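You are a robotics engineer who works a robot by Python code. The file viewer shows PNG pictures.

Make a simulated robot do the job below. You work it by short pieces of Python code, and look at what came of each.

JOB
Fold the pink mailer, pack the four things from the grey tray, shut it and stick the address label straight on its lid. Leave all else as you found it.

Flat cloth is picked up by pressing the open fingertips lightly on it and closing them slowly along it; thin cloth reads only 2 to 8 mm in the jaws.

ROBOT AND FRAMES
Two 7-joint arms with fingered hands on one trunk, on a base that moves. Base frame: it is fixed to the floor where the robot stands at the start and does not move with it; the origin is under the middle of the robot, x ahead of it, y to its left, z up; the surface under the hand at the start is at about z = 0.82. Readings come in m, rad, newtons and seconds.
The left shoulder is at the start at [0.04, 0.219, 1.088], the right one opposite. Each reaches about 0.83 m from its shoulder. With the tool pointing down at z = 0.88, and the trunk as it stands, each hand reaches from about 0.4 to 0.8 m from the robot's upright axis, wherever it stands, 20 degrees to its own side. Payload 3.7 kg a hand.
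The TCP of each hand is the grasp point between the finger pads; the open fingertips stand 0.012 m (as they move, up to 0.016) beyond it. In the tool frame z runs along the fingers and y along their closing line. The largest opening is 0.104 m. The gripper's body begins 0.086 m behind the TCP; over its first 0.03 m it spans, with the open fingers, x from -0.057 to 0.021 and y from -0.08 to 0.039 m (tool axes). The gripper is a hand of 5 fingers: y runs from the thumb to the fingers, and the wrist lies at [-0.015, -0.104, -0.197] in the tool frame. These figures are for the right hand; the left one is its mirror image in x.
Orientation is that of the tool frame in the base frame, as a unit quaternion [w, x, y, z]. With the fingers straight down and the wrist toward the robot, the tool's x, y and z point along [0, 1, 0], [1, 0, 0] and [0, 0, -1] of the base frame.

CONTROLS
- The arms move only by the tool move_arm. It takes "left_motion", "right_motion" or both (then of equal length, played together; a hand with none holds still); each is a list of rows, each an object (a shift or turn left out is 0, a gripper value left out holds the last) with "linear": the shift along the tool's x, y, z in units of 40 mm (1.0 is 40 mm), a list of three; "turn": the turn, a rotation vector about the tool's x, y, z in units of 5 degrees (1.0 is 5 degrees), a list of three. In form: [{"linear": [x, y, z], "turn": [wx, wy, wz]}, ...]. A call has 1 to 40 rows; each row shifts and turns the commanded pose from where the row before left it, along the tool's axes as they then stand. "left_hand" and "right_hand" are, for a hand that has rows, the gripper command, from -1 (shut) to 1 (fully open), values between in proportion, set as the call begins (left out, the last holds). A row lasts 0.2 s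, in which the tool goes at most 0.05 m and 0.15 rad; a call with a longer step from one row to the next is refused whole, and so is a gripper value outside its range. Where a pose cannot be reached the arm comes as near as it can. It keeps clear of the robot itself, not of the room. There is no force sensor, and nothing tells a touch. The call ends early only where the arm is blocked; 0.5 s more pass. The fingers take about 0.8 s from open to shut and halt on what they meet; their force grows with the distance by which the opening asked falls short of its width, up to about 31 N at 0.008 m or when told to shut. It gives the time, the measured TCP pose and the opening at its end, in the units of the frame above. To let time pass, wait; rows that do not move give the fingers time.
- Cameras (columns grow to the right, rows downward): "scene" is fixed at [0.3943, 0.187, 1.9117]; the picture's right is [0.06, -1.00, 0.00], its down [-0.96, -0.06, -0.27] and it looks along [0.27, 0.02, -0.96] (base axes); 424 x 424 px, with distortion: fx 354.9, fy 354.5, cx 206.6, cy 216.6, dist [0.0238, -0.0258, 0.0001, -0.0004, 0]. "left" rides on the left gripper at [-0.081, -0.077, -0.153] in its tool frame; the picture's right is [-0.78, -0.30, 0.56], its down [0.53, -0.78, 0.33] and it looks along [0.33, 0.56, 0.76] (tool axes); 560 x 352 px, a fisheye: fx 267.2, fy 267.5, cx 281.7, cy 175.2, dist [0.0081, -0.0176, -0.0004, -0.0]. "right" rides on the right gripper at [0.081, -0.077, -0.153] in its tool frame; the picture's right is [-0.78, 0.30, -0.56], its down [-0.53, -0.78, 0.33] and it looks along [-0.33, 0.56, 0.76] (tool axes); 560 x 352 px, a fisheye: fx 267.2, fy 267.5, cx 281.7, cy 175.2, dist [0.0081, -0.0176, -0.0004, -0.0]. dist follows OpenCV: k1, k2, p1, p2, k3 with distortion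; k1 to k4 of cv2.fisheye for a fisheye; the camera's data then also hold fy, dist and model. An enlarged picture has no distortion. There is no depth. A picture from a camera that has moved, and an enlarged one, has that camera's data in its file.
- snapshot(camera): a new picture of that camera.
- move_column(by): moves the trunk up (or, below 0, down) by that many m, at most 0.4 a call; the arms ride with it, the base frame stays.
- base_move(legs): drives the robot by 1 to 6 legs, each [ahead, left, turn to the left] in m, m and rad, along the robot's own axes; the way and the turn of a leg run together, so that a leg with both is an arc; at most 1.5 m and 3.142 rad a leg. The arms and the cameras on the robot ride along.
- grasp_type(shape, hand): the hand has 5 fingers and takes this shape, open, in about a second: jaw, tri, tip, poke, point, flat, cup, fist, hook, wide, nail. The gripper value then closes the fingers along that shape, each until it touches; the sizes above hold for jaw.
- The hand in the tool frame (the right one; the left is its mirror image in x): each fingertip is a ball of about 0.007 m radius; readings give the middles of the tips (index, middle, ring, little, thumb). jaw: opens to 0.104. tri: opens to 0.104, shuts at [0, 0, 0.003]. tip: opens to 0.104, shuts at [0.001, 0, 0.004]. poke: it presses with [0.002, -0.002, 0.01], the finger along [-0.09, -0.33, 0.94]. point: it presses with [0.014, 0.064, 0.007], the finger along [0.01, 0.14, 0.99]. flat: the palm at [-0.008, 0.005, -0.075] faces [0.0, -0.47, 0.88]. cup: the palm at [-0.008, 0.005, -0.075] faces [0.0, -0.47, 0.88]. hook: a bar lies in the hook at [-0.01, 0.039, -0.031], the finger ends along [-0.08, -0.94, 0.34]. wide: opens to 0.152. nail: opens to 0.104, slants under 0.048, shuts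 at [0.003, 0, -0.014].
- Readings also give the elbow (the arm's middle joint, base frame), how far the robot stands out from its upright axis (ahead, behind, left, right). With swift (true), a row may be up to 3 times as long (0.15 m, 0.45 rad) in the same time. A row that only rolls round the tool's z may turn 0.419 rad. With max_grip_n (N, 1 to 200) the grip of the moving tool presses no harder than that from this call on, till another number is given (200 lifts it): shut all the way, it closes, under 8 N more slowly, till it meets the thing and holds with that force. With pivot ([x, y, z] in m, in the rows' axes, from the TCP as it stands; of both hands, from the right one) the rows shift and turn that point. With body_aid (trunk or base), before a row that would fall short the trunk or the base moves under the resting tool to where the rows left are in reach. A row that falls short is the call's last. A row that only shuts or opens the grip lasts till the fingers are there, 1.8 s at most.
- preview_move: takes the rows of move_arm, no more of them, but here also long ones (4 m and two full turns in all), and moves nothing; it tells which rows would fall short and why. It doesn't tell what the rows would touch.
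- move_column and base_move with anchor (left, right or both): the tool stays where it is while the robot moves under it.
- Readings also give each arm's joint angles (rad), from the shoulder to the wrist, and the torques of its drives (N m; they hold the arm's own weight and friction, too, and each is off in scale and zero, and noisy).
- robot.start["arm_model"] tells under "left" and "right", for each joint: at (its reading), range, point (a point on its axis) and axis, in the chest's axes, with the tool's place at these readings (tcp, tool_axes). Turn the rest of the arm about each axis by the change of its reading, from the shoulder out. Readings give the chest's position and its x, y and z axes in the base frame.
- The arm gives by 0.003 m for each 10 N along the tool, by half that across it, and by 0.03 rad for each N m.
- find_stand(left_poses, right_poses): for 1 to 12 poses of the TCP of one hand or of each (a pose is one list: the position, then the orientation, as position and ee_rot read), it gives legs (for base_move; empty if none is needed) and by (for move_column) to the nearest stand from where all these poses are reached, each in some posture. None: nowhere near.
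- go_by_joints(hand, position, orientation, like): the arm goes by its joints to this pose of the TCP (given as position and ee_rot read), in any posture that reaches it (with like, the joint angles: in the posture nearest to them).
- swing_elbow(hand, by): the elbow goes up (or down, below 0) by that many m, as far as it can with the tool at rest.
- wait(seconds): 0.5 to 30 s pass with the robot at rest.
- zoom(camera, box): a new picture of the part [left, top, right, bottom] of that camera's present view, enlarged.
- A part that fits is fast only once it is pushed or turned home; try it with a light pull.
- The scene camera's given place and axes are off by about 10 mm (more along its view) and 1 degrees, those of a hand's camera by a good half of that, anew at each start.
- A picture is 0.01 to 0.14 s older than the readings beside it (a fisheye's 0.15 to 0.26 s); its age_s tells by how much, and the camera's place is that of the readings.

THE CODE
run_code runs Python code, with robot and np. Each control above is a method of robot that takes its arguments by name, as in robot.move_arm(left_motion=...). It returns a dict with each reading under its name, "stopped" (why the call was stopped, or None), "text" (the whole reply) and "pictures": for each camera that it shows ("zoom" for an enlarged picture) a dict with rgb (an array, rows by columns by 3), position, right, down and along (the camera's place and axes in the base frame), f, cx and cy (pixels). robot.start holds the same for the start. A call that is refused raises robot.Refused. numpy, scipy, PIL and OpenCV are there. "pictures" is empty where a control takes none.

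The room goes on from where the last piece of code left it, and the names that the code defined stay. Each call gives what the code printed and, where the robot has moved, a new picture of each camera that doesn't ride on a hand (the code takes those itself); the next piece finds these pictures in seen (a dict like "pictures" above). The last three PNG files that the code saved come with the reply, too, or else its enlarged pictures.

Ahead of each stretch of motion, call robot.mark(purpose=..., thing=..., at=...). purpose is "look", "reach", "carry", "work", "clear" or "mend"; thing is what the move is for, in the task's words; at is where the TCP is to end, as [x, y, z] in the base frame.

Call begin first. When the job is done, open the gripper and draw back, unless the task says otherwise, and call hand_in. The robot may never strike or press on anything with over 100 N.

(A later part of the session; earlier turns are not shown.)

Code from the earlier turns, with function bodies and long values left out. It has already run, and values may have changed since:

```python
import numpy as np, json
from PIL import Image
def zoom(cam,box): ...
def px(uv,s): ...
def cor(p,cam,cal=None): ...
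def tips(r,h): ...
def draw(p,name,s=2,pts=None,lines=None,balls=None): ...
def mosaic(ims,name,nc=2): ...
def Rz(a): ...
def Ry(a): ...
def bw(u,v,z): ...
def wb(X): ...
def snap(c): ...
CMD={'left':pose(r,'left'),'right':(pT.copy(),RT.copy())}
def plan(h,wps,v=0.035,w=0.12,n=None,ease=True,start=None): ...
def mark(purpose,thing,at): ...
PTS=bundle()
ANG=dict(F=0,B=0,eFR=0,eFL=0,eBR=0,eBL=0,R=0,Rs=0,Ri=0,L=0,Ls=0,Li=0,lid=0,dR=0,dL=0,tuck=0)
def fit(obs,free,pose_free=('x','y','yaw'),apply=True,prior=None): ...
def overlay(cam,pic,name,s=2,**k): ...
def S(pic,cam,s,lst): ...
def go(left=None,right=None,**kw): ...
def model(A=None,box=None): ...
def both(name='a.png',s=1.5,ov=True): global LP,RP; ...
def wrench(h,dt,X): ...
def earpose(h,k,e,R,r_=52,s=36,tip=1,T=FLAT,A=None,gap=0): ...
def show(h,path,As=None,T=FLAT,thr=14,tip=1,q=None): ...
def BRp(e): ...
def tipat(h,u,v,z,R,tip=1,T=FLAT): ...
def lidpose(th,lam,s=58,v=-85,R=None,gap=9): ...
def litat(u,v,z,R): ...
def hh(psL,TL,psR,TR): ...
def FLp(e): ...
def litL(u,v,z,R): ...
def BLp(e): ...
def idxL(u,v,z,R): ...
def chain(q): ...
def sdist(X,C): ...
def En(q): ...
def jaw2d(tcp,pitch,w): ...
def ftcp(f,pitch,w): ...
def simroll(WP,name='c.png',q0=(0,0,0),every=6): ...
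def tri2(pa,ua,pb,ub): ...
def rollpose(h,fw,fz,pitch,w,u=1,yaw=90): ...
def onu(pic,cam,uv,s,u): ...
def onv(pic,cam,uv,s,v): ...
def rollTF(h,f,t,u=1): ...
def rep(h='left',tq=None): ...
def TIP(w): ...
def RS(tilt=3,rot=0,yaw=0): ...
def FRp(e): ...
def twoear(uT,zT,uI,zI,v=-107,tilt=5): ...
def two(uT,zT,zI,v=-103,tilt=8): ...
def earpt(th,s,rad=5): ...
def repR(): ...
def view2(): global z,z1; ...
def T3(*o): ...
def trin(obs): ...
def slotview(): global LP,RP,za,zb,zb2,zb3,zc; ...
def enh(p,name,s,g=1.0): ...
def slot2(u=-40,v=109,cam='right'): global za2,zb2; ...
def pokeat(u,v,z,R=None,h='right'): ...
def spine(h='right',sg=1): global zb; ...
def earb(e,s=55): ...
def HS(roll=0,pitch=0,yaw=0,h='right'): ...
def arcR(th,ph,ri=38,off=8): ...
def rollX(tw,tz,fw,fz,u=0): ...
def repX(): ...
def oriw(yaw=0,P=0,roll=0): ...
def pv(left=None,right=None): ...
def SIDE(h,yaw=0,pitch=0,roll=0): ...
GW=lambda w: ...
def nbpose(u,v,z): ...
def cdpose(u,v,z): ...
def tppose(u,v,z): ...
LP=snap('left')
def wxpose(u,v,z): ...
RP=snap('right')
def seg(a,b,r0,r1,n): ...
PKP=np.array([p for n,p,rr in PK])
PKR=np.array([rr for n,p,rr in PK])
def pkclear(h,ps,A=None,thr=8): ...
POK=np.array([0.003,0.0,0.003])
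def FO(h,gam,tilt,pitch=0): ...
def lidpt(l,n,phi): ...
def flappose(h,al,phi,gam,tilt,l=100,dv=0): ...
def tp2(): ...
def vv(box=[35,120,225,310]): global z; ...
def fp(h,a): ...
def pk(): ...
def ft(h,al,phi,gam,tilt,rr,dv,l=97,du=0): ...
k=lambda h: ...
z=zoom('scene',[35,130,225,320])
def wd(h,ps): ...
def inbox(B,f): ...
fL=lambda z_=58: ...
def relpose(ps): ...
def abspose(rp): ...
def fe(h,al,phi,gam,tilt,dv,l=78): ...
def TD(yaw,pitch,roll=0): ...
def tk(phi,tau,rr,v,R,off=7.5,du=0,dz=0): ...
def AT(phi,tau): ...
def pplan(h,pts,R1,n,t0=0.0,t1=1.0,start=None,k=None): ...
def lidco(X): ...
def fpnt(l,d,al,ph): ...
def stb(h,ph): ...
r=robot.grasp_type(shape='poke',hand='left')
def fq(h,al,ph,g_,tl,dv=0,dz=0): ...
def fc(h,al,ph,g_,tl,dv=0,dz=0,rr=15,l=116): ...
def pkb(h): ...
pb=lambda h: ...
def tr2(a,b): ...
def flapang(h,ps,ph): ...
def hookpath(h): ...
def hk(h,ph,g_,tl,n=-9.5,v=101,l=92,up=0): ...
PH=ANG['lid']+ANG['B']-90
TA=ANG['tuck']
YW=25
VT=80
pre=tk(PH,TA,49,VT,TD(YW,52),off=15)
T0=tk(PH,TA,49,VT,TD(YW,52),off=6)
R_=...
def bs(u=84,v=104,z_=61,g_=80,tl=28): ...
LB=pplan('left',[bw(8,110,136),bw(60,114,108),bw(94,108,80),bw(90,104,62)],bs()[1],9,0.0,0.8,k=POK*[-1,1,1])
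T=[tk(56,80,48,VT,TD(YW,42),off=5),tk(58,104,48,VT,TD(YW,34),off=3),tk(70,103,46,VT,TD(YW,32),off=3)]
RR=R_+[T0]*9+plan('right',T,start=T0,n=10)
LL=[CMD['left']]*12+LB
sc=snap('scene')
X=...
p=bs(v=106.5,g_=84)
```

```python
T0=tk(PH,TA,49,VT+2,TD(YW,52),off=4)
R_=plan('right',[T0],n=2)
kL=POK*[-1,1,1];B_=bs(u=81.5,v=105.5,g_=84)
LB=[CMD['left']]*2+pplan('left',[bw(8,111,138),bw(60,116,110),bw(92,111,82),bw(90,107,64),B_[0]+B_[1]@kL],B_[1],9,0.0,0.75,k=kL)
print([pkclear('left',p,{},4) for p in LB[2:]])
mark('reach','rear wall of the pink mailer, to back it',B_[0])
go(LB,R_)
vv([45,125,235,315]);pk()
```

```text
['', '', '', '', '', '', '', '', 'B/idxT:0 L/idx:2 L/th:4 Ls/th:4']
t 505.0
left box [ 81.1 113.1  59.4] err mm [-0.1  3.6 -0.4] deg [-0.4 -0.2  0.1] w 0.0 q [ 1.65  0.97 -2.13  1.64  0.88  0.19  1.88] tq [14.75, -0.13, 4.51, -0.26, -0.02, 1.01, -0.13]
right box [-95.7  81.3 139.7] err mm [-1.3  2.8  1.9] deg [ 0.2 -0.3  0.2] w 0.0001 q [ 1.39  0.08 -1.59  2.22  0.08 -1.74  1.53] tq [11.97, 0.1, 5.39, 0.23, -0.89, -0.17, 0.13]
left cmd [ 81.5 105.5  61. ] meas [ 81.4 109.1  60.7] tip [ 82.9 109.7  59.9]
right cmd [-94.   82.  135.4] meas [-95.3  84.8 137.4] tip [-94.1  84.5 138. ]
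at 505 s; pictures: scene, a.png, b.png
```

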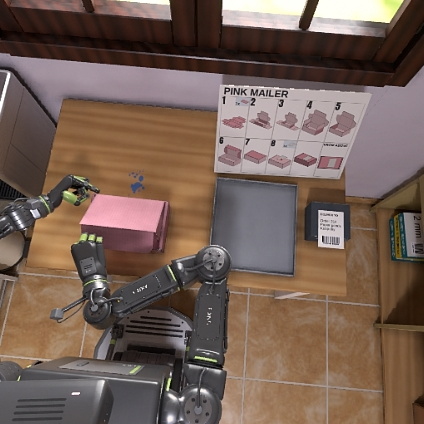

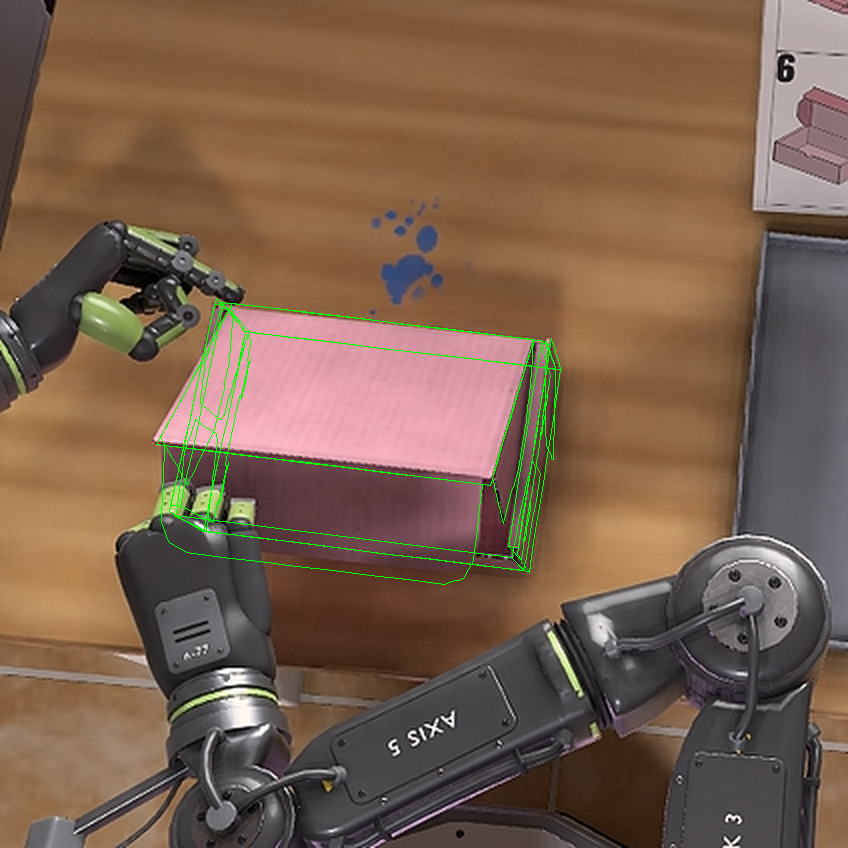

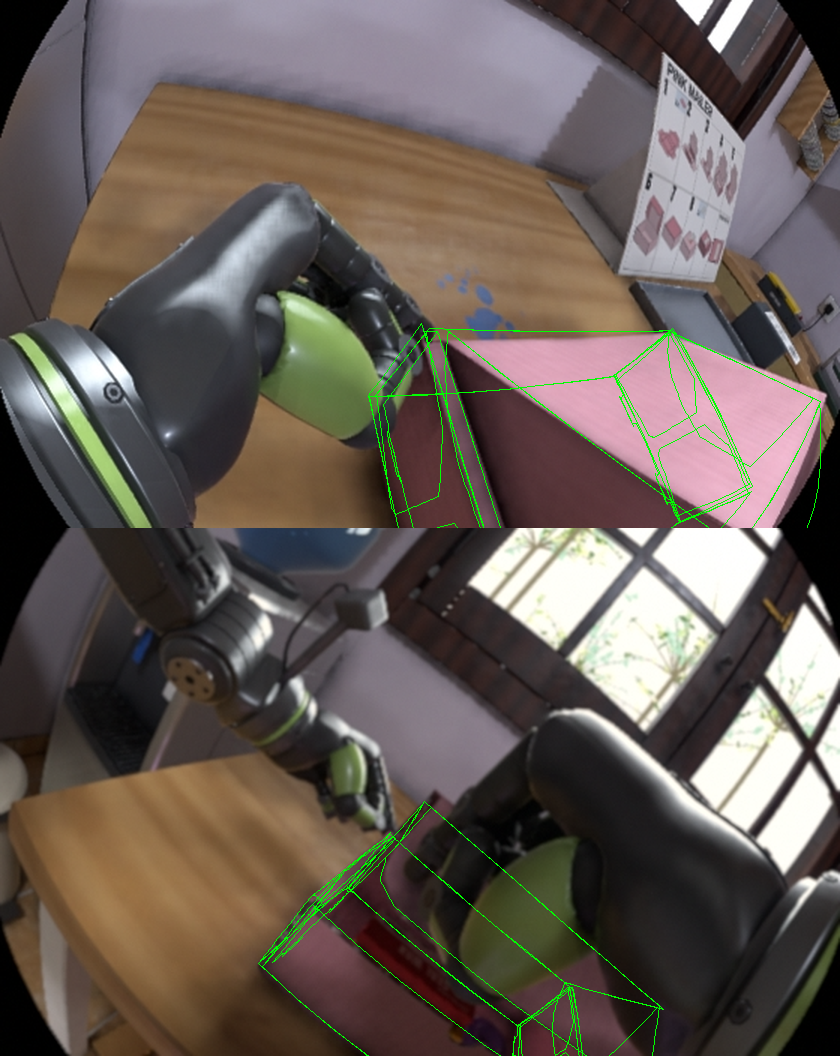

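```python
z2=zoom('scene',[115,188,190,263]);zr=zoom('right',[170,160,400,352])
ims=[draw(cor(z2,'scene'),'a.png',1.4),draw(cor(zr,'right'),'a.png',1.06)]
im=mosaic(ims,'a.png',2)
A=np.asarray(Image.open('a.png')).astype(float);A[:,593:]=255*(A[:,593:]/255)**0.6;Image.fromarray(A.astype(np.uint8)).save('a.png')
```

```text
at 505 s; pictures: a.png
```

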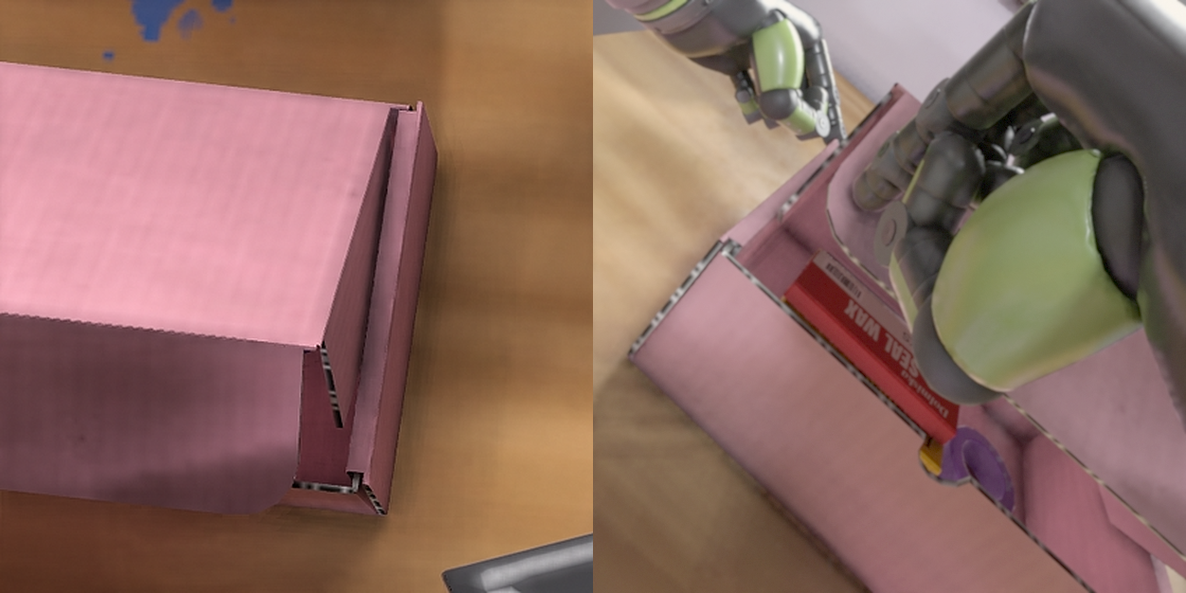

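```python
obs=S(z2,'scene',1.4,[((319,348),'lid',1),((395,104),'lid',0),((413,106),'B',1),((356,489),'F',1),((383,514),'F',0),((150,506),'tuck',(3,4)),((340,426),'dR',5)])
obs+=S(z,'scene',2,[((154,438),'lid',2),((220,304),'B',2)])
obs+=S(zr,'right',1.06,[((899-593,84),'lid',2),((724-593,248),'F',2),((880-593,282),'tuck',(3,4)),((1100-593,480),'tuck',(3,4)),((1050-593,553),'F',(1,2)),((634-593,357),'F',3)])
ANG.update(lid=51,tuck=70)
fit(obs,['lid','tuck','F'])
print(lidco(np.array(tips(r,'right'))[0]));pk()
def tucktip():
    M=model();t=wb(M['tuck'][3]);f=wb(M['F'][1]);print('tuck tip u,z',np.round(t[[0,2]],1),'front top',np.round(f[[0,2]],1),'phi',round(ANG['lid']+ANG['B']-90,1))
tucktip()
```

```text
{'lid': 52.6, 'tuck': 70.1, 'F': 88.0} {'c': array([0.6583, 0.431 , 0.8233]), 'yaw': np.float64(-3.3258786598934744)} rms 0.93
{'l': np.float64(172.3), 'n': np.float64(44.7), 'v': np.float64(85.7), 'r': np.float64(51.6), 'off': np.float64(11.1)}
left cmd [ 83.5 105.6  61. ] meas [ 83.5 109.2  60.7] tip [ 85.  109.8  59.9]
right cmd [-92.1  83.2 135.4] meas [-93.4  86.  137.4] tip [-92.2  85.7 138. ]
tuck tip u,z [-98.3 120.4] front top [-77.5  72.5] phi 53.9
at 505 s; pictures: none, as the robot has not moved
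```

```python
def ll(ph,n,l=52,v=88,g_=84,tl=44):
    u,z_=lidpt(l,n,ph);return pokeat(u,v,z_,FO('left',g_,tl),'left')
l0=ll(54,-9)
LA=pplan('left',[bw(91,106,76),bw(78,100,98),bw(52,92,118),l0[0]+l0[1]@kL],l0[1],7,0.0,0.8,k=kL)
for p in LA: print(np.round(wb(p[0]+p[1]@kL)),pkclear('left',p,{},10))
LW=[ll(56,-5.5),ll(58,-3)];RW=[tk(56,86,47,VT+2,TD(YW,43),off=6),tk(58,104,44,VT+2,TD(YW,34),off=4.5)]
print([np.round(wb(p+R@POK),1) for p,R in RW],pkclear('right',RW[-1],AT(58,104),14),pkclear('left',LW[-1],AT(58,104),14))
L_=LA+plan('left',LW,start=l0,n=7);R_=[CMD['right']]*7+plan('right',RW,n=7)
print(pv(L_,R_))
```

```text
[ 89. 106.  69.] L/th:7 Ls/th:7 B/idxT:8 lid/idxT:9 L/idx:10
[ 89. 105.  82.] 
[ 80. 101.  95.] 
[ 70.  97. 107.] 
[ 57.  93. 117.] 
[ 44.  90. 116.] 
[ 37.  88. 110.] lid/idxT:1 dL/th:2 lid/th:2
[array([-79.9,  82. , 119.8]), array([-66.9,  82. , 108.5])] tuck/idxT:-3 tuck/idx:8 lid/idxT:-5 dL/th:-1 lid/th:-1 lid/idx:6 dL/idx:8 dL/idxT:10 dL/mid:12 lid/mid:12
every row is in reach
at 505 s; pictures: scene
```

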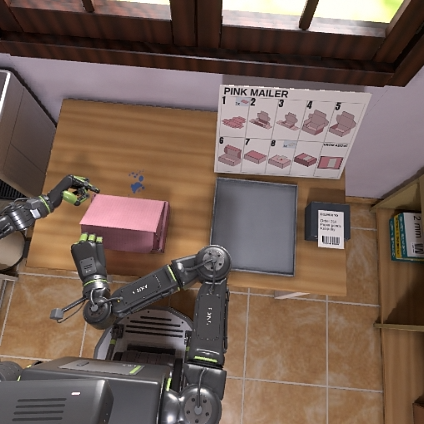

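```python
def ll(ph,n,l=52,v=91,g_=91,tl=47):
    u,z_=lidpt(l,n,ph);return pokeat(u,v,z_,FO('left',g_,tl),'left')
l0=ll(54,-9)
LA=pplan('left',[bw(91,106,76),bw(78,101,98),bw(52,94,117),l0[0]+l0[1]@kL],l0[1],7,0.0,0.8,k=kL)
LW=[ll(56,-5.5),ll(58,-3)]
print(pkclear('left',l0,{},10))
L_=LA+plan('left',LW,start=l0,n=7)
mark('work','tuck the flap of the pink mailer in',RW[-1][0])
go(L_,R_)
ANG.update(lid=56,tuck=102)
vv([45,125,235,315]);pk()
```

```text
lid/idxT:1 dL/th:8 lid/th:8 dL/idxT:9
Traceback (most recent call last):
  File "code291", line 10, in <module>
    go(L_,R_)
    ~~^^^^^^^
  File "code34", line 7, in go
    if 'every row is in reach' not in t: raise RuntimeError('preview: '+t)
                                         ^^^^^^^^^^^^^^^^^^^^^^^^^^^^^^^^^
RuntimeError: preview: left hand would fall short: row 6 (row 6: joint 3, 7 at its end (1 is at the shoulder); short by 0.013 m and 0.035 rad; another posture of the arm reaches the last pose; with body_aid the robot looks for a place from which the rows are in reach)
left fingertips at the last pose, as now bent (base frame): [[0.695, 0.522, 0.924], [0.695, 0.564, 0.953], [0.692, 0.581, 0.948], [0.691, 0.594, 0.944], [0.694, 0.549, 0.959]]
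right fingertips at the last pose, as now bent (base frame): [[0.596, 0.517, 0.933], [0.559, 0.49, 0.957], [0.556, 0.472, 0.959], [0.555, 0.459, 0.961], [0.558, 0.506, 0.954]]
at 505 s; pictures: scene
```

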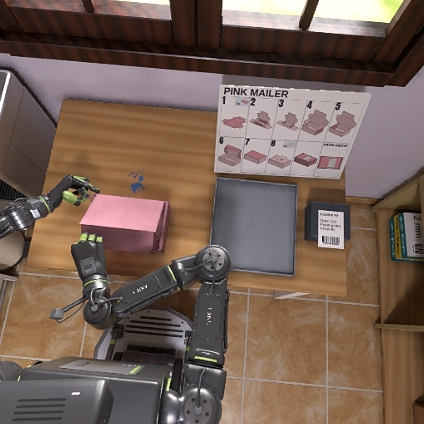

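```python
RW2=[tk(70,103,39,VT+2,TD(YW,32),off=4.5)]
for g_,tl,v in ((84,44,93),(84,32,93),(88,36,93),(78,44,95),(70,40,97),(90,28,92)):
    f=lambda ph,n:ll(ph,n,52,v,g_,tl)
    l0=f(54,-9)
    LA=pplan('left',[bw(91,106,76),bw(78,101,98),bw(52,v+2,117),l0[0]+l0[1]@kL],l0[1],7,0.0,0.8,k=kL)
    L_=LA+plan('left',[f(56,-5.5),f(58,-3)],start=l0,n=7)+plan('left',[f(71,-3)],start=f(58,-3),n=5)
    print(g_,tl,v,pkclear('left',l0,{},10),'|',pkclear('left',f(71,-8),AT(71,103),10),'|',pv(L_,R_+plan('right',RW2,start=RW[-1],n=5))[:110])
```

```text
84 44 93 lid/idxT:1 dL/th:4 lid/th:4 dL/idxT:7 | lid/idxT:0 dL/idxT:7 | every row is in reach
84 32 93 lid/idxT:1 dL/th:4 lid/th:4 dL/idxT:7 dL/idx:10 lid/idx:10 | lid/idxT:0 dL/idxT:7 dL/idx:9 dL/th:9 lid/idx:9 lid/th:9 | every row is in reach
88 36 93 lid/idxT:1 dL/th:6 lid/th:6 dL/idxT:7 | lid/idxT:0 dL/idxT:7 | every row is in reach
78 44 95 lid/idxT:1 dL/th:2 lid/th:2 dL/idxT:6 | lid/idxT:0 dL/idxT:5 dL/th:9 lid/th:9 | every row is in reach
70 40 97 dL/th:0 lid/th:0 lid/idxT:1 dL/idxT:4 dL/idx:9 lid/idx:9 | lid/idxT:0 dL/idxT:4 dL/th:5 lid/th:5 dL/idx:10 lid/idx:10 | every row is in reach
90 28 92 lid/idxT:1 dL/th:7 lid/th:7 dL/idxT:8 dL/idx:10 lid/idx:10 | lid/idxT:0 dL/idxT:8 dL/idx:9 lid/idx:9 | every row is in reach
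at 505 s; pictures: scene
```

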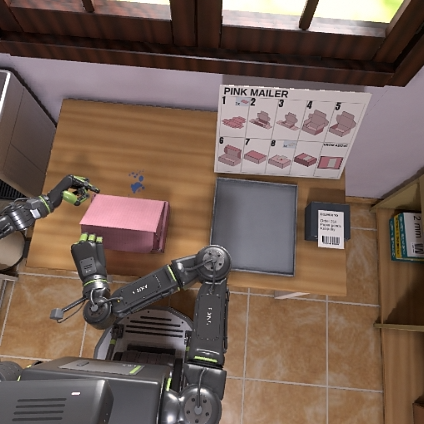

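```python
fl=lambda ph,n:ll(ph,n,52,90,87,37)
l0=fl(54,-9)
LA=pplan('left',[bw(91,106,76),bw(78,101,98),bw(52,93,117),l0[0]+l0[1]@kL],l0[1],7,0.0,0.8,k=kL)
L_=LA+plan('left',[fl(56,-5.5),fl(58,-3)],start=l0,n=7)
mark('work','tuck the flap of the pink mailer in',RW[-1][0])
go(L_,R_)
ANG.update(lid=56,tuck=102)
vv([45,125,235,315]);pk()
```

```text
t 508.2
left box [ 32.6  95.2 103.7] err mm [1.9 1.  1.7] deg [-0.4 -0.2 -0.2] w 0.0 q [ 2.06  0.99 -2.4   1.92  0.78 -0.    2.04] tq [9.11, -2.33, 3.09, 0.49, -0.26, 0.3, -0.39]
right box [-70.4  81.3 111.1] err mm [-2.5  3.1  0.9] deg [ 0.1 -0.   0.3] w 0.0001 q [ 1.32  0.12 -1.87  2.14 -0.43 -1.66  1.7 ] tq [12.08, 0.83, 5.51, 0.34, -1.26, -0.52, 0.08]
left cmd [ 30.9  90.  102.6] meas [ 32.7  91.  104.3] tip [ 34.1  91.8 103.5]
right cmd [-66.9  82.  108.5] meas [-69.4  85.1 109.4] tip [-71.1  83.8 108.5]
at 508 s; pictures: scene, a.png, b.png
```

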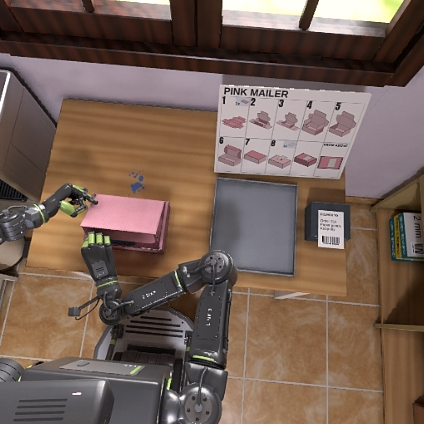

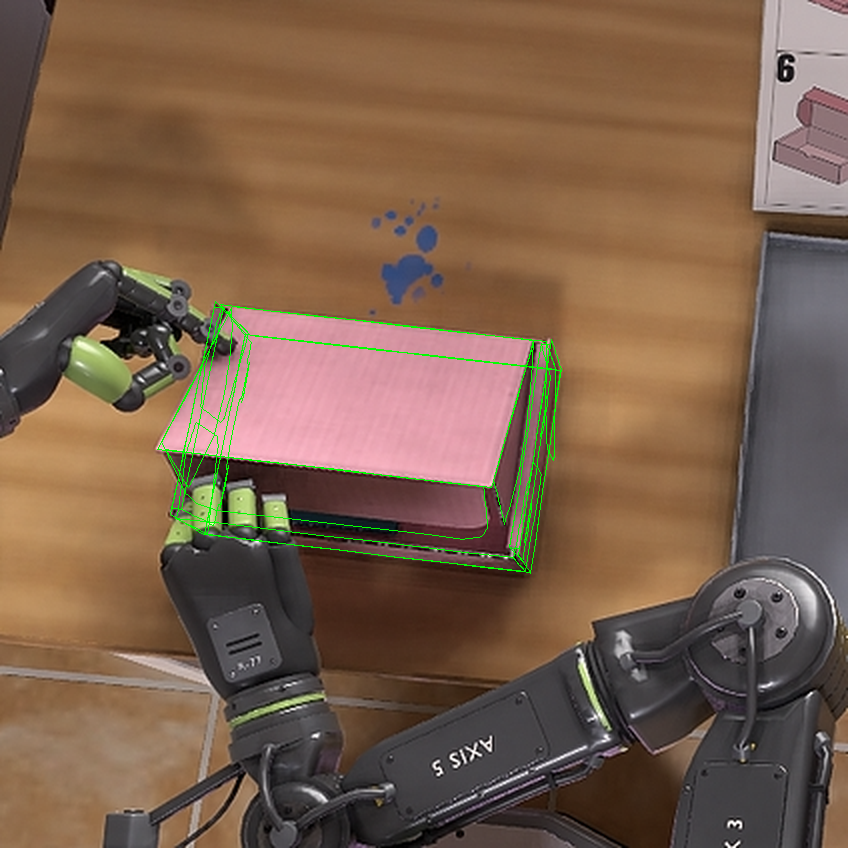

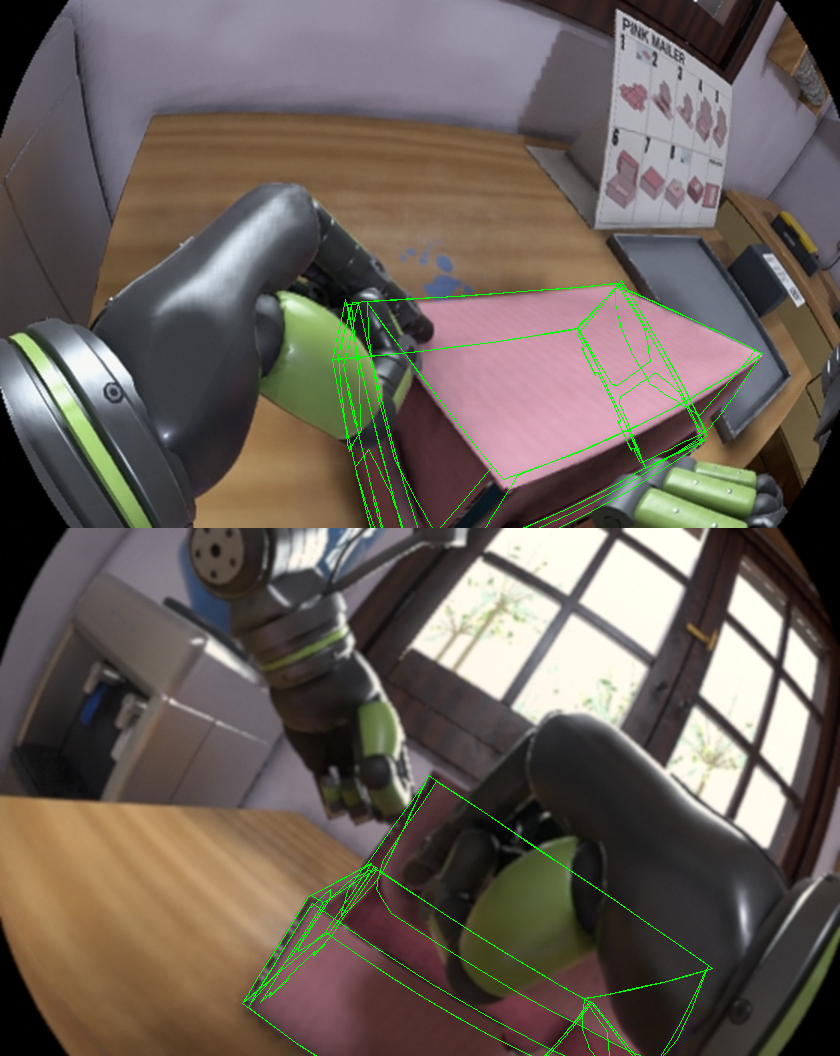

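```python
z2=zoom('scene',[115,188,190,263]);zr=zoom('right',[150,150,400,352])
ims=[draw(cor(z2,'scene'),'a.png',1.4),draw(cor(zr,'right'),'a.png',1.06)]
im=mosaic(ims,'a.png',2)
A=np.asarray(Image.open('a.png')).astype(float);A[:,593:]=255*(A[:,593:]/255)**0.55;Image.fromarray(A.astype(np.uint8)).save('a.png')
```

```text
at 508 s; pictures: a.png
```

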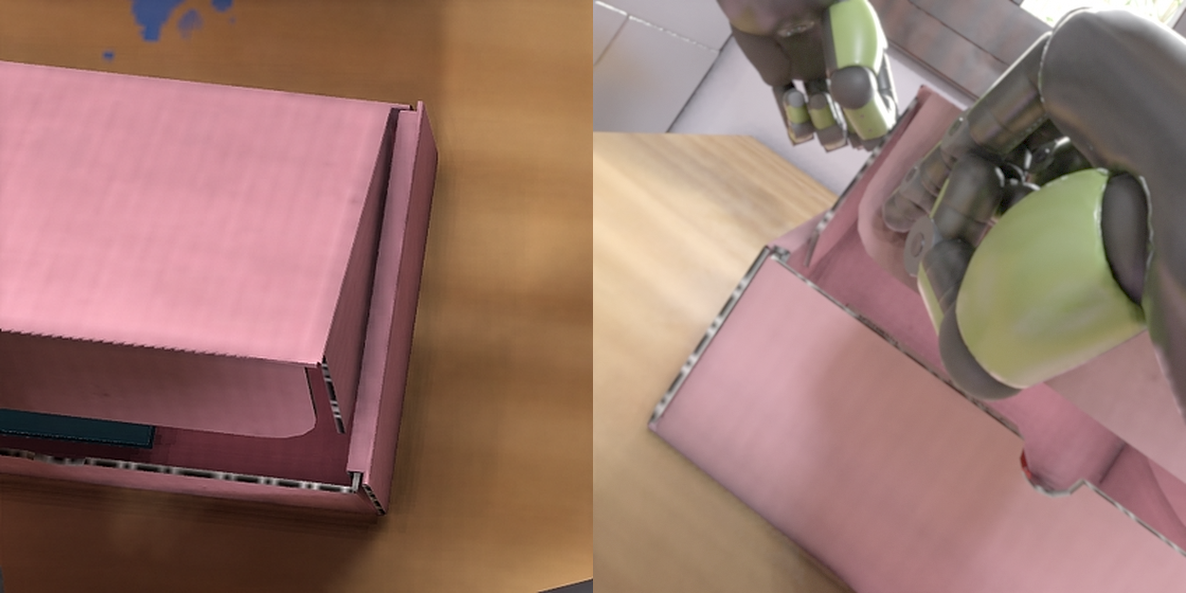

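```python
obs=S(z2,'scene',1.4,[((320,365),'lid',1),((395,104),'lid',0),((413,106),'B',1),((356,489),'F',1),((383,514),'F',0),((200,429),'tuck',(3,4)),((60,413),'tuck',(3,4)),((341,432),'dR',5)])
obs+=S(z,'scene',2,[((157,446),'lid',2),((220,304),'B',2)])
obs+=S(zr,'right',1.06,[((923-593,87),'lid',2),((772-593,254),'F',2),((900-593,280),'tuck',(3,4)),((1100-593,420),'tuck',(3,4)),((1150-593,525),'F',(1,2)),((652-593,428),'F',3)])
fit(obs,['lid','tuck','F'])
print(lidco(np.array(tips(r,'right'))[0]),lidco(np.array(tips(r,'left'))[0]));pk();tucktip()
for ph in (62,64,66,70,75):
    M=model(dict(lid=ph-1.3));print(ph,np.round(wb(M['tuck'][3])[[0,2]],1))
```

```text
{'lid': 55.1, 'tuck': 108.4, 'F': 88.6} {'c': array([0.658 , 0.4308, 0.8233]), 'yaw': np.float64(-3.276311417871154)} rms 0.92
{'l': np.float64(140.0), 'n': np.float64(49.8), 'v': np.float64(84.1), 'r': np.float64(48.6), 'off': np.float64(11.7)} {'l': np.float64(49.6), 'n': np.float64(-4.3), 'v': np.float64(92.0), 'r': np.float64(25.9), 'off': np.float64(-91.2)}
left cmd [ 31.2  90.2 102.6] meas [ 33.   91.2 104.3] tip [ 34.4  92.  103.5]
right cmd [-66.6  82.3 108.5] meas [-69.1  85.3 109.4] tip [-70.8  84.1 108.5]
tuck tip u,z [-64.2  88.2] front top [-76.7  72.5] phi 56.4
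62 [-65.1  74.7]
64 [-65.1  69.8]
66 [-64.9  65. ]
70 [-64.1  55.4]
75 [-62.1  43.5]
at 508 s; pictures: none, as the robot has not moved
```

```python
RW2=[pokeat(-69,82,96,TD(YW,33),'right'),pokeat(-71.5,82,88.5,TD(YW,32),'right')]
L_=plan('left',[fl(65,-3),fl(71.5,-3)],n=6);R_=plan('right',RW2,n=6)
mark('work','shut the lid of the pink mailer',RW2[-1][0])
go(L_,R_)
ANG.update(lid=68.3,tuck=105)
vv([45,125,235,315]);pk()
```

```text
t 509.9
left box [26.8 96.  96.5] err mm [2.  1.8 5.3] deg [-0.7 -0.4 -0.1] w 0.0 q [ 1.98  1.03 -2.33  1.93  0.75 -0.03  2.02] tq [6.49, -2.34, 1.19, 0.96, -0.3, -0.08, -0.54]
right box [-76.1  80.3  89.3] err mm [-3.6  2.1 -0.8] deg [ 0.1 -0.   0.4] w 0.0001 q [ 1.24  0.13 -1.91  2.1  -0.56 -1.65  1.7 ] tq [12.92, -0.27, 6.28, 0.7, -1.4, -0.67, 0.08]
left cmd [25.  90.  91.8] meas [27.  91.8 97.1] tip [28.4 92.7 96.3]
right cmd [-71.5  82.   88.5] meas [-75.1  84.1  87.7] tip [-77.1  82.4  85.4]
at 510 s; pictures: scene, a.png, b.png
```

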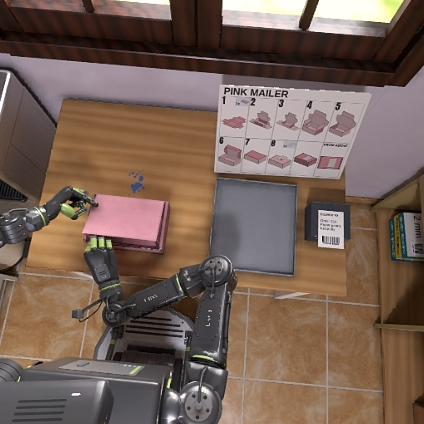

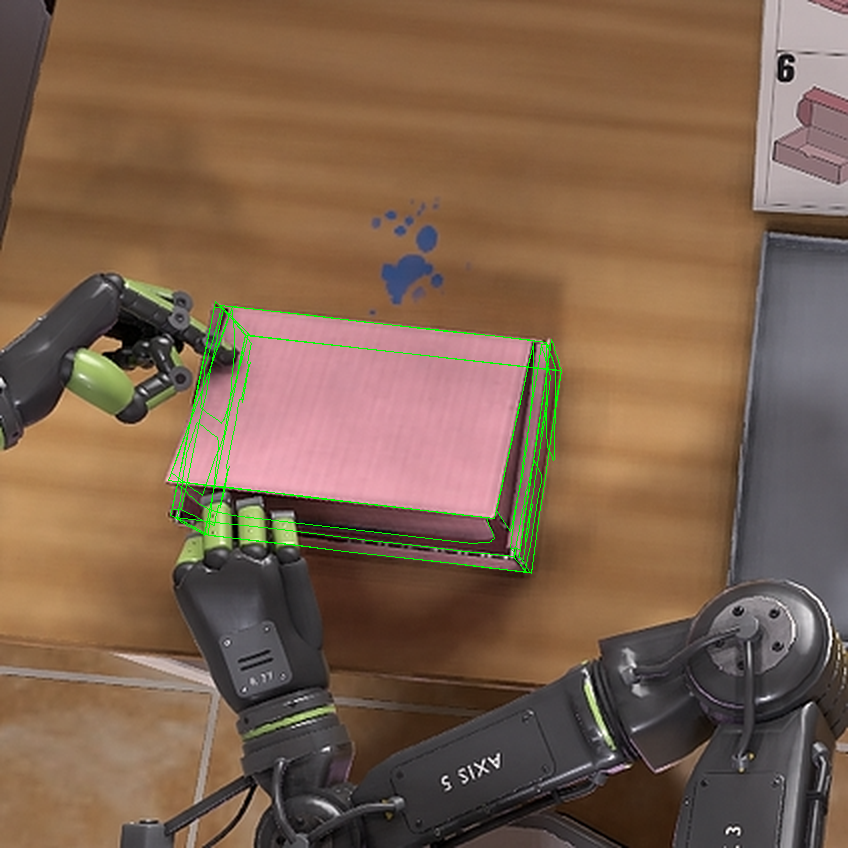

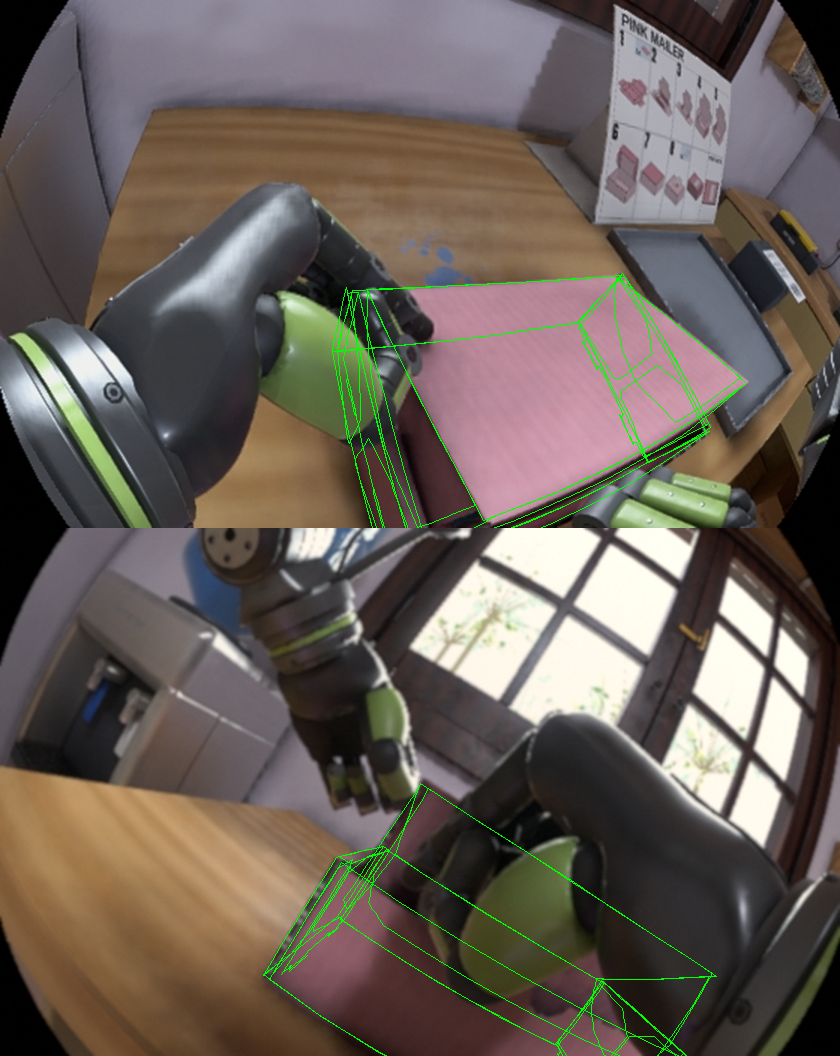

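```python
z2=zoom('scene',[100,205,175,280]);zr=zoom('right',[150,150,400,352]);zs=zoom('scene',[262,135,348,180]);zl=zoom('scene',[298,195,358,255])
ims=[draw(cor(z2,'scene'),'a.png',1.4),draw(cor(zr,'right'),'a.png',1.06),draw(cor(zs,'scene'),'a.png',1.4),draw(cor(zl,'scene'),'a.png',1.4)]
im=mosaic(ims,'a.png',2)
A=np.asarray(Image.open('a.png')).astype(float);A[:593]=255*(A[:593]/255)**0.6;Image.fromarray(A.astype(np.uint8)).save('a.png')
print({k:np.round(PTS[k],4) for k in PTS if 'lab' in k})
```

```text
{'lab_fl': array([ 0.7254, -0.1475,  0.8972]), 'lab_fr': array([ 0.7232, -0.2237,  0.8971]), 'lab_nl': array([ 0.612 , -0.1448,  0.8945]), 'nlab_nl': array([0.7156, 0.0763, 0.8372]), 'nlab_nr': array([ 0.7138, -0.0035,  0.8381])}
at 510 s; pictures: a.png
```

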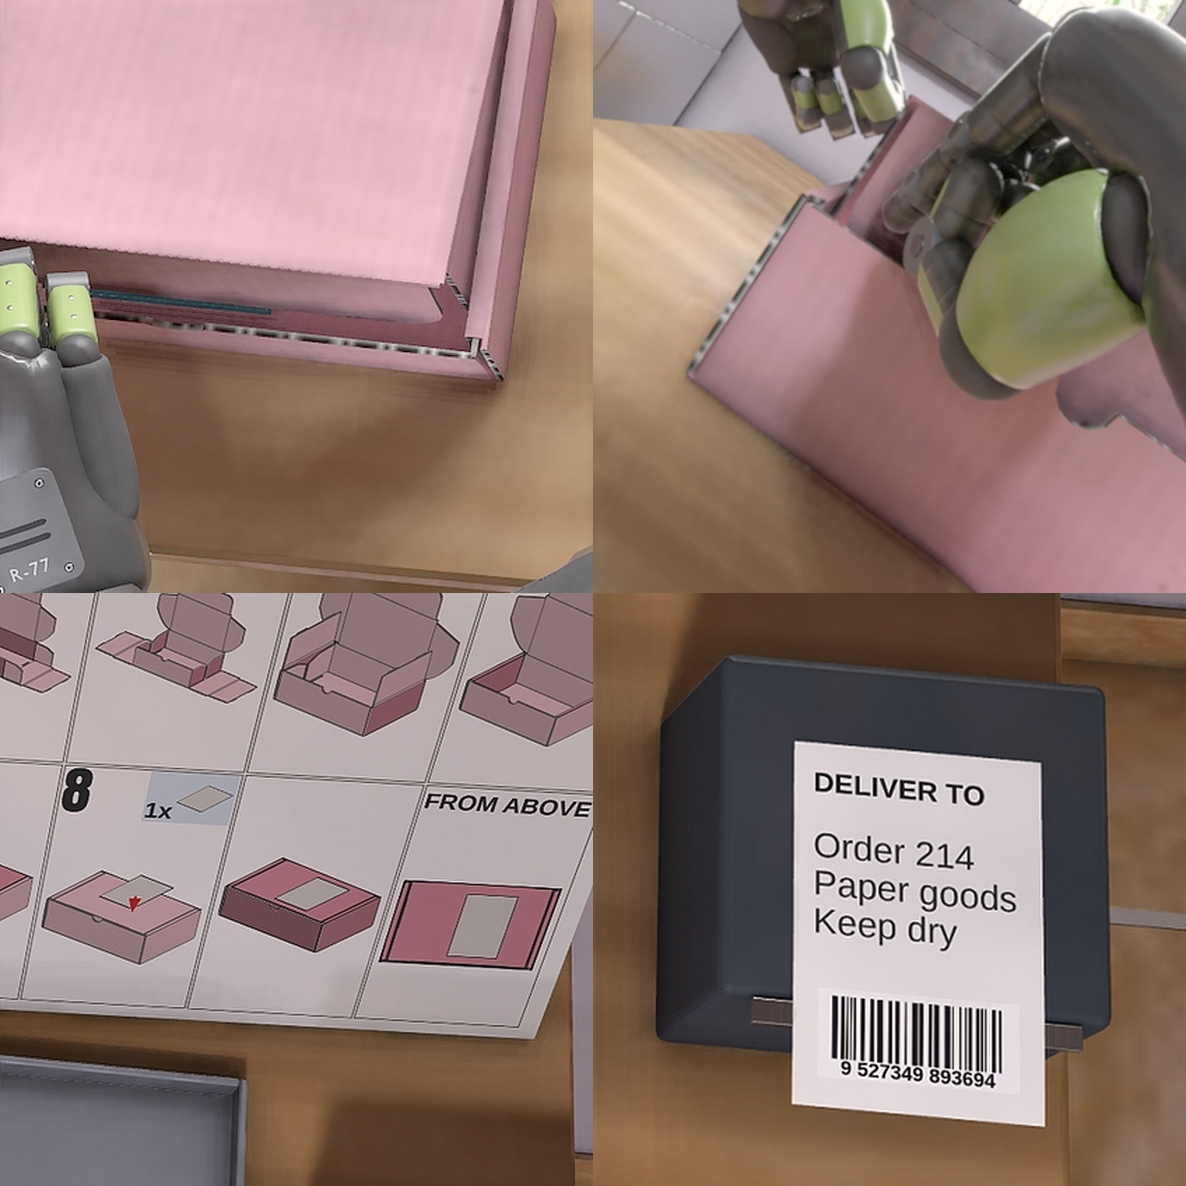

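```python
def TW(yaw,pitch,roll=0): return Rz(yaw)@Ry(pitch)@np.c_[[0,1.,0],[0,0,1.],[1.,0,0]]@Rz(roll)
lab_yaw=np.degrees(np.arctan2(*(PTS['lab_fl']-PTS['lab_nl'])[[1,0]]));print('label yaw',lab_yaw)
Rlab=TW(lab_yaw,20)
nm=PTS['lab_nl']+(PTS['lab_fr']-PTS['lab_fl'])/2;print(nm)
gl=nm+Rz(lab_yaw)@[0.012,0,0.0015]
prel=(gl+np.array([-0.055,0,0.012]),TW(lab_yaw,24))
a1=(CMD['right'][0]+bw(-26,-14,22)-bw(0,0,0),TD(YW-3,36))
R1=plan('right',[(CMD['right'][0]+bw(-14,-3,6)-bw(0,0,0),CMD['right'][1]),a1],n=5)
L1=[CMD['left']]+plan('left',[fl(82,-1),fl(92,1)],n=7)
R2=pplan('right',[np.array([0.60,0.40,1.0]),np.array([0.675,0.22,1.0]),np.array([0.65,0.02,0.97]),np.array([0.585,-0.11,0.93]),prel[0]],prel[1],22,0,0.9,start=a1)
print([wd('right',p) for p in R2])
print(pv(L1,R1+[a1]*3+R2+plan('right',[(gl,Rlab)],start=prel,n=4)))
```

```text
label yaw -1.401247527254695
[ 0.6109 -0.1828  0.8944]
[0.301, 0.288, 0.272, 0.255, 0.245, 0.243, 0.248, 0.256, 0.264, 0.266, 0.27, 0.278, 0.29, 0.305, 0.322, 0.336, 0.35, 0.369, 0.393, 0.416, 0.433, 0.444]
every row is in reach
at 510 s; pictures: scene
```

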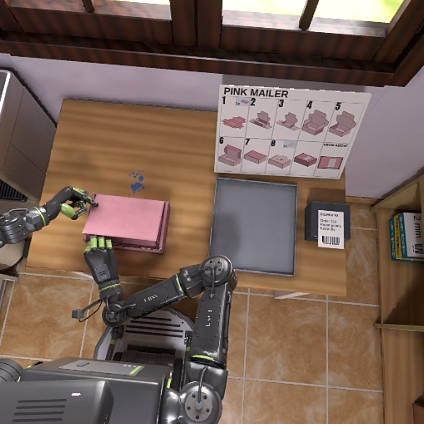

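```python
R1=plan('right',[(CMD['right'][0]+bw(-14,-3,6)-bw(0,0,0),CMD['right'][1]),a1],n=7)
L1=[CMD['left']]*2+plan('left',[fl(82,-1),fl(92,1)],n=7)
mark('work','press the lid of the pink mailer shut',L1[-1][0])
go(L1,R1)
ANG.update(lid=89,tuck=90)
vv([45,125,235,315]);pk()
```

```text
t 512.0
left box [23.6 93.5 74.7] err mm [ 2.3 -0.7  5.6] deg [-0.8 -0.1 -0.3] w 0.0 q [ 1.86  1.06 -2.24  1.93  0.71 -0.05  2.  ] tq [6.95, -1.87, 0.89, -0.24, -0.35, -0.5, -0.61]
right box [-99.7  65.9 112.3] err mm [-1.2  1.7  0.2] deg [-0.  -0.2  0.1] w 0.0001 q [ 1.08  0.13 -1.71  2.23 -0.55 -1.73  1.42] tq [10.5, -1.96, 4.85, 2.0, -1.21, 0.25, 0.22]
left cmd [21.4 90.  69.7] meas [23.7 89.4 75.4] tip [13.8 92.1 78.3]
right cmd [-97.4  67.9 110.3] meas [-98.6  69.6 110.5] tip [-99.   69.9 110.9]
at 512 s; pictures: scene, a.png, b.png
```

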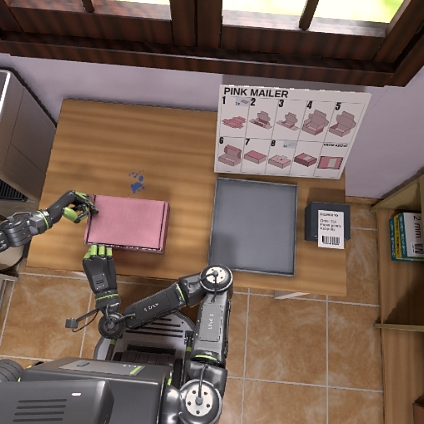

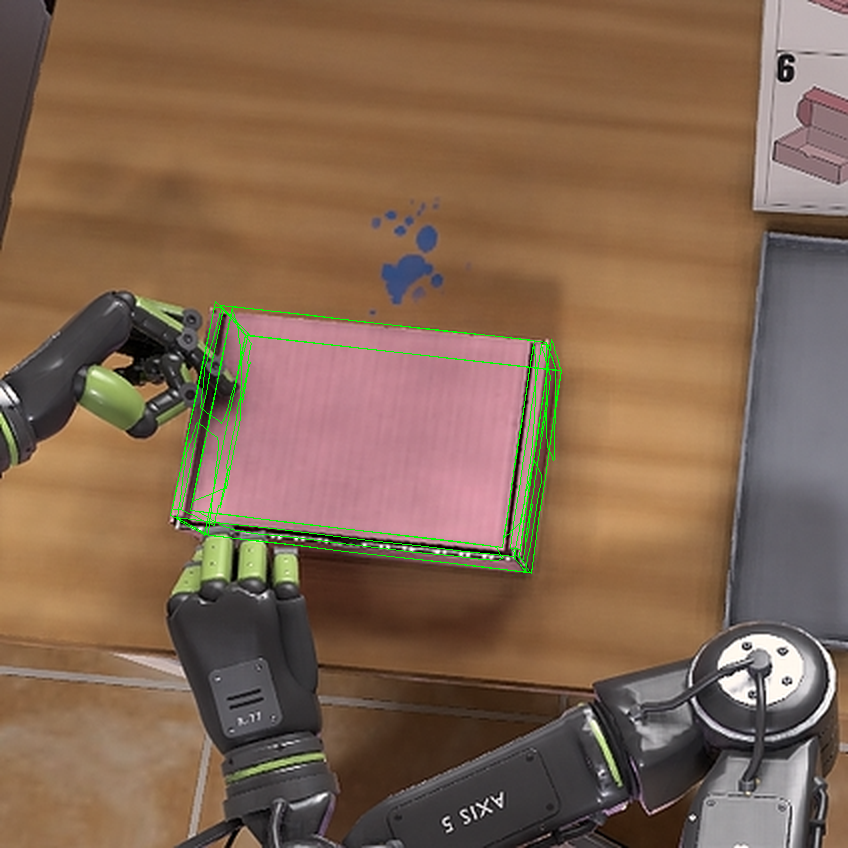

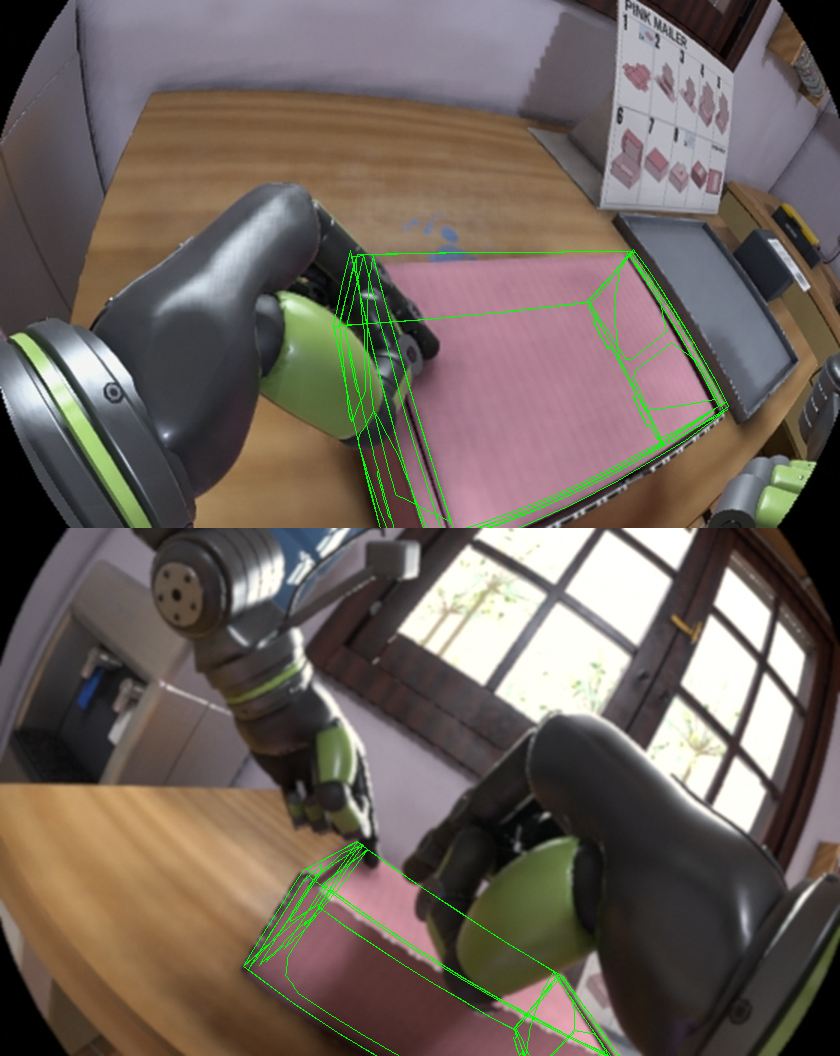

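```python
z1=zoom('scene',[75,205,130,260]);z2=zoom('scene',[120,195,180,255]);zr=zoom('right',[150,190,300,352]);zl=zoom('left',[330,190,500,352])
ims=[draw(cor(z1,'scene'),'a.png',1.4),draw(cor(z2,'scene'),'a.png',1.4),draw(cor(zr,'right'),'a.png',1.06),draw(cor(zl,'left'),'a.png',1.06)]
im=mosaic(ims,'a.png',2)
A=np.asarray(Image.open('a.png')).astype(float);A=255*(A/255)**0.75;Image.fromarray(A.astype(np.uint8)).save('a.png')
```

```text
at 512 s; pictures: a.png
```

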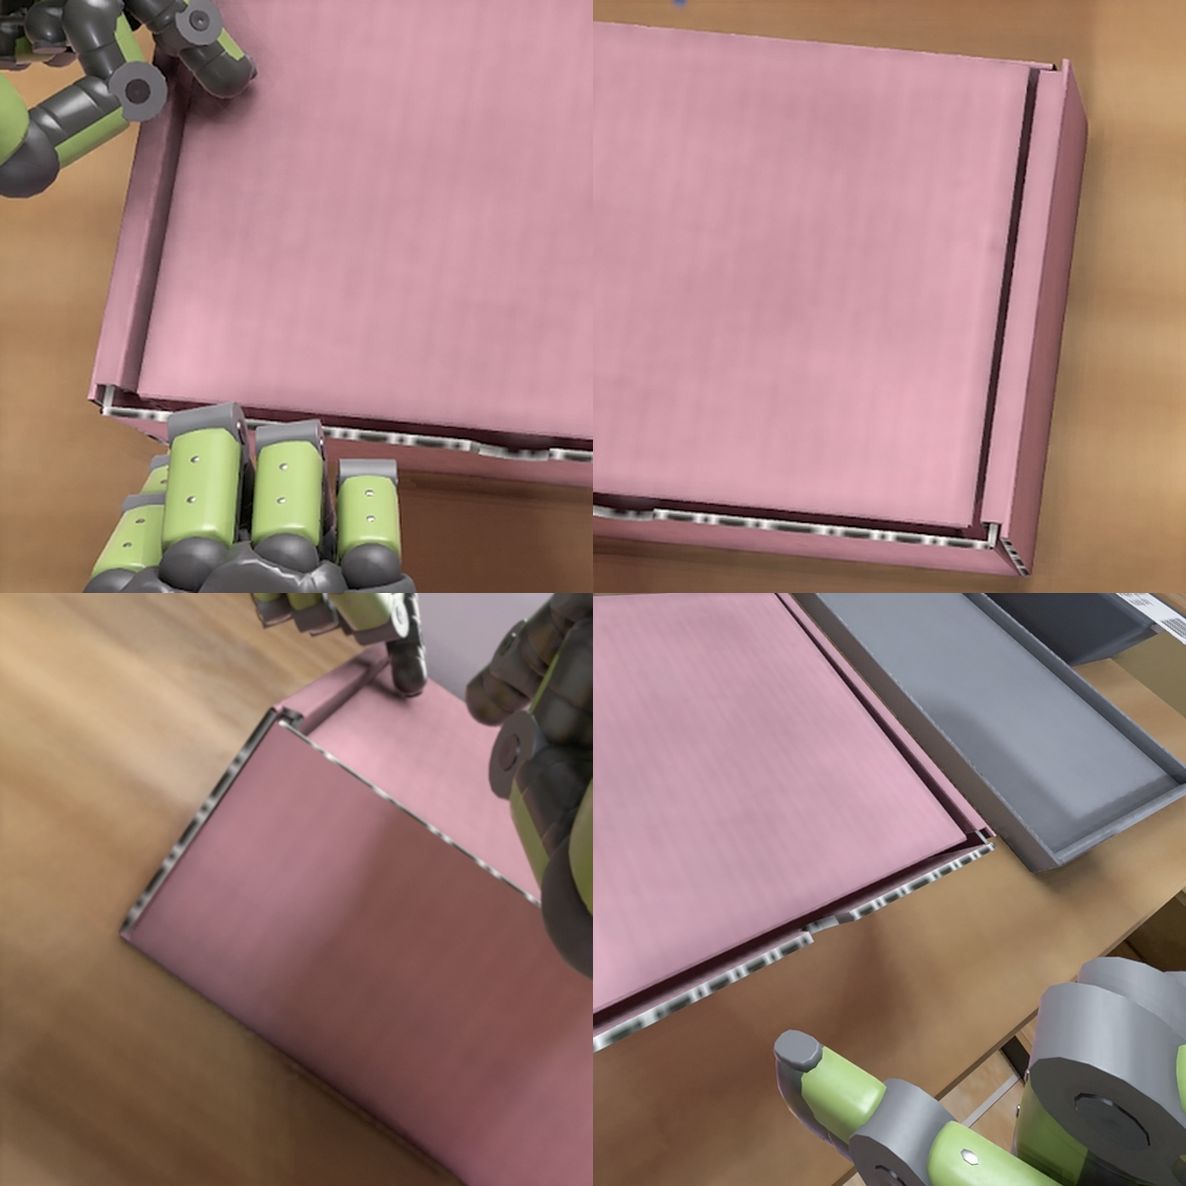

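```python
R2=pplan('right',[np.array([0.60,0.40,1.0]),np.array([0.675,0.22,1.0]),np.array([0.65,0.02,0.97]),np.array([0.585,-0.11,0.93]),prel[0]],prel[1],22,0,0.85)
up=pokeat(24,96,118,FO('left',85,37),'left')
L2=plan('left',[up],n=6)
print(max(np.linalg.norm(a[0]-b[0]) for a,b in zip(R2,R2[1:])))
mark('reach','address label',prel[0])
go(L2,R2)
z=zoom('scene',[70,170,190,290]);overlay('scene',z,'a.png',2);both('b.png',1.5,False);pk()
```

```text
0.04128195097768581
t 518.5
left box [ 24.  100.8 116. ] err mm [ 0.2  0.6 -1.4] deg [-0.3 -0.1 -0.2] w 0.0 q [ 2.09  1.05 -2.39  1.98  0.8  -0.06  2.  ] tq [13.1, -3.11, 4.75, -0.53, -0.01, 0.74, -0.18]
right box [ -54.3 -616.6   84.8] err mm [0.7 1.5 0.2] deg [ 0.2 -0.1  0.4] w 0.0001 q [-0.48  0.71  0.75  1.64 -0.47  0.52  1.39] tq [2.35, 10.82, 4.95, 4.03, 0.44, 0.12, 0.14]
left cmd [ 24.  96. 118.] meas [ 24.2  96.6 116.6] tip [ 24.5  97.5 115.8]
right cmd [ -52.3 -614.9   83.4] meas [ -51.6 -613.5   83.6] tip [ -51.9 -613.1   83.9]
at 519 s; pictures: scene, a.png, b.png
```

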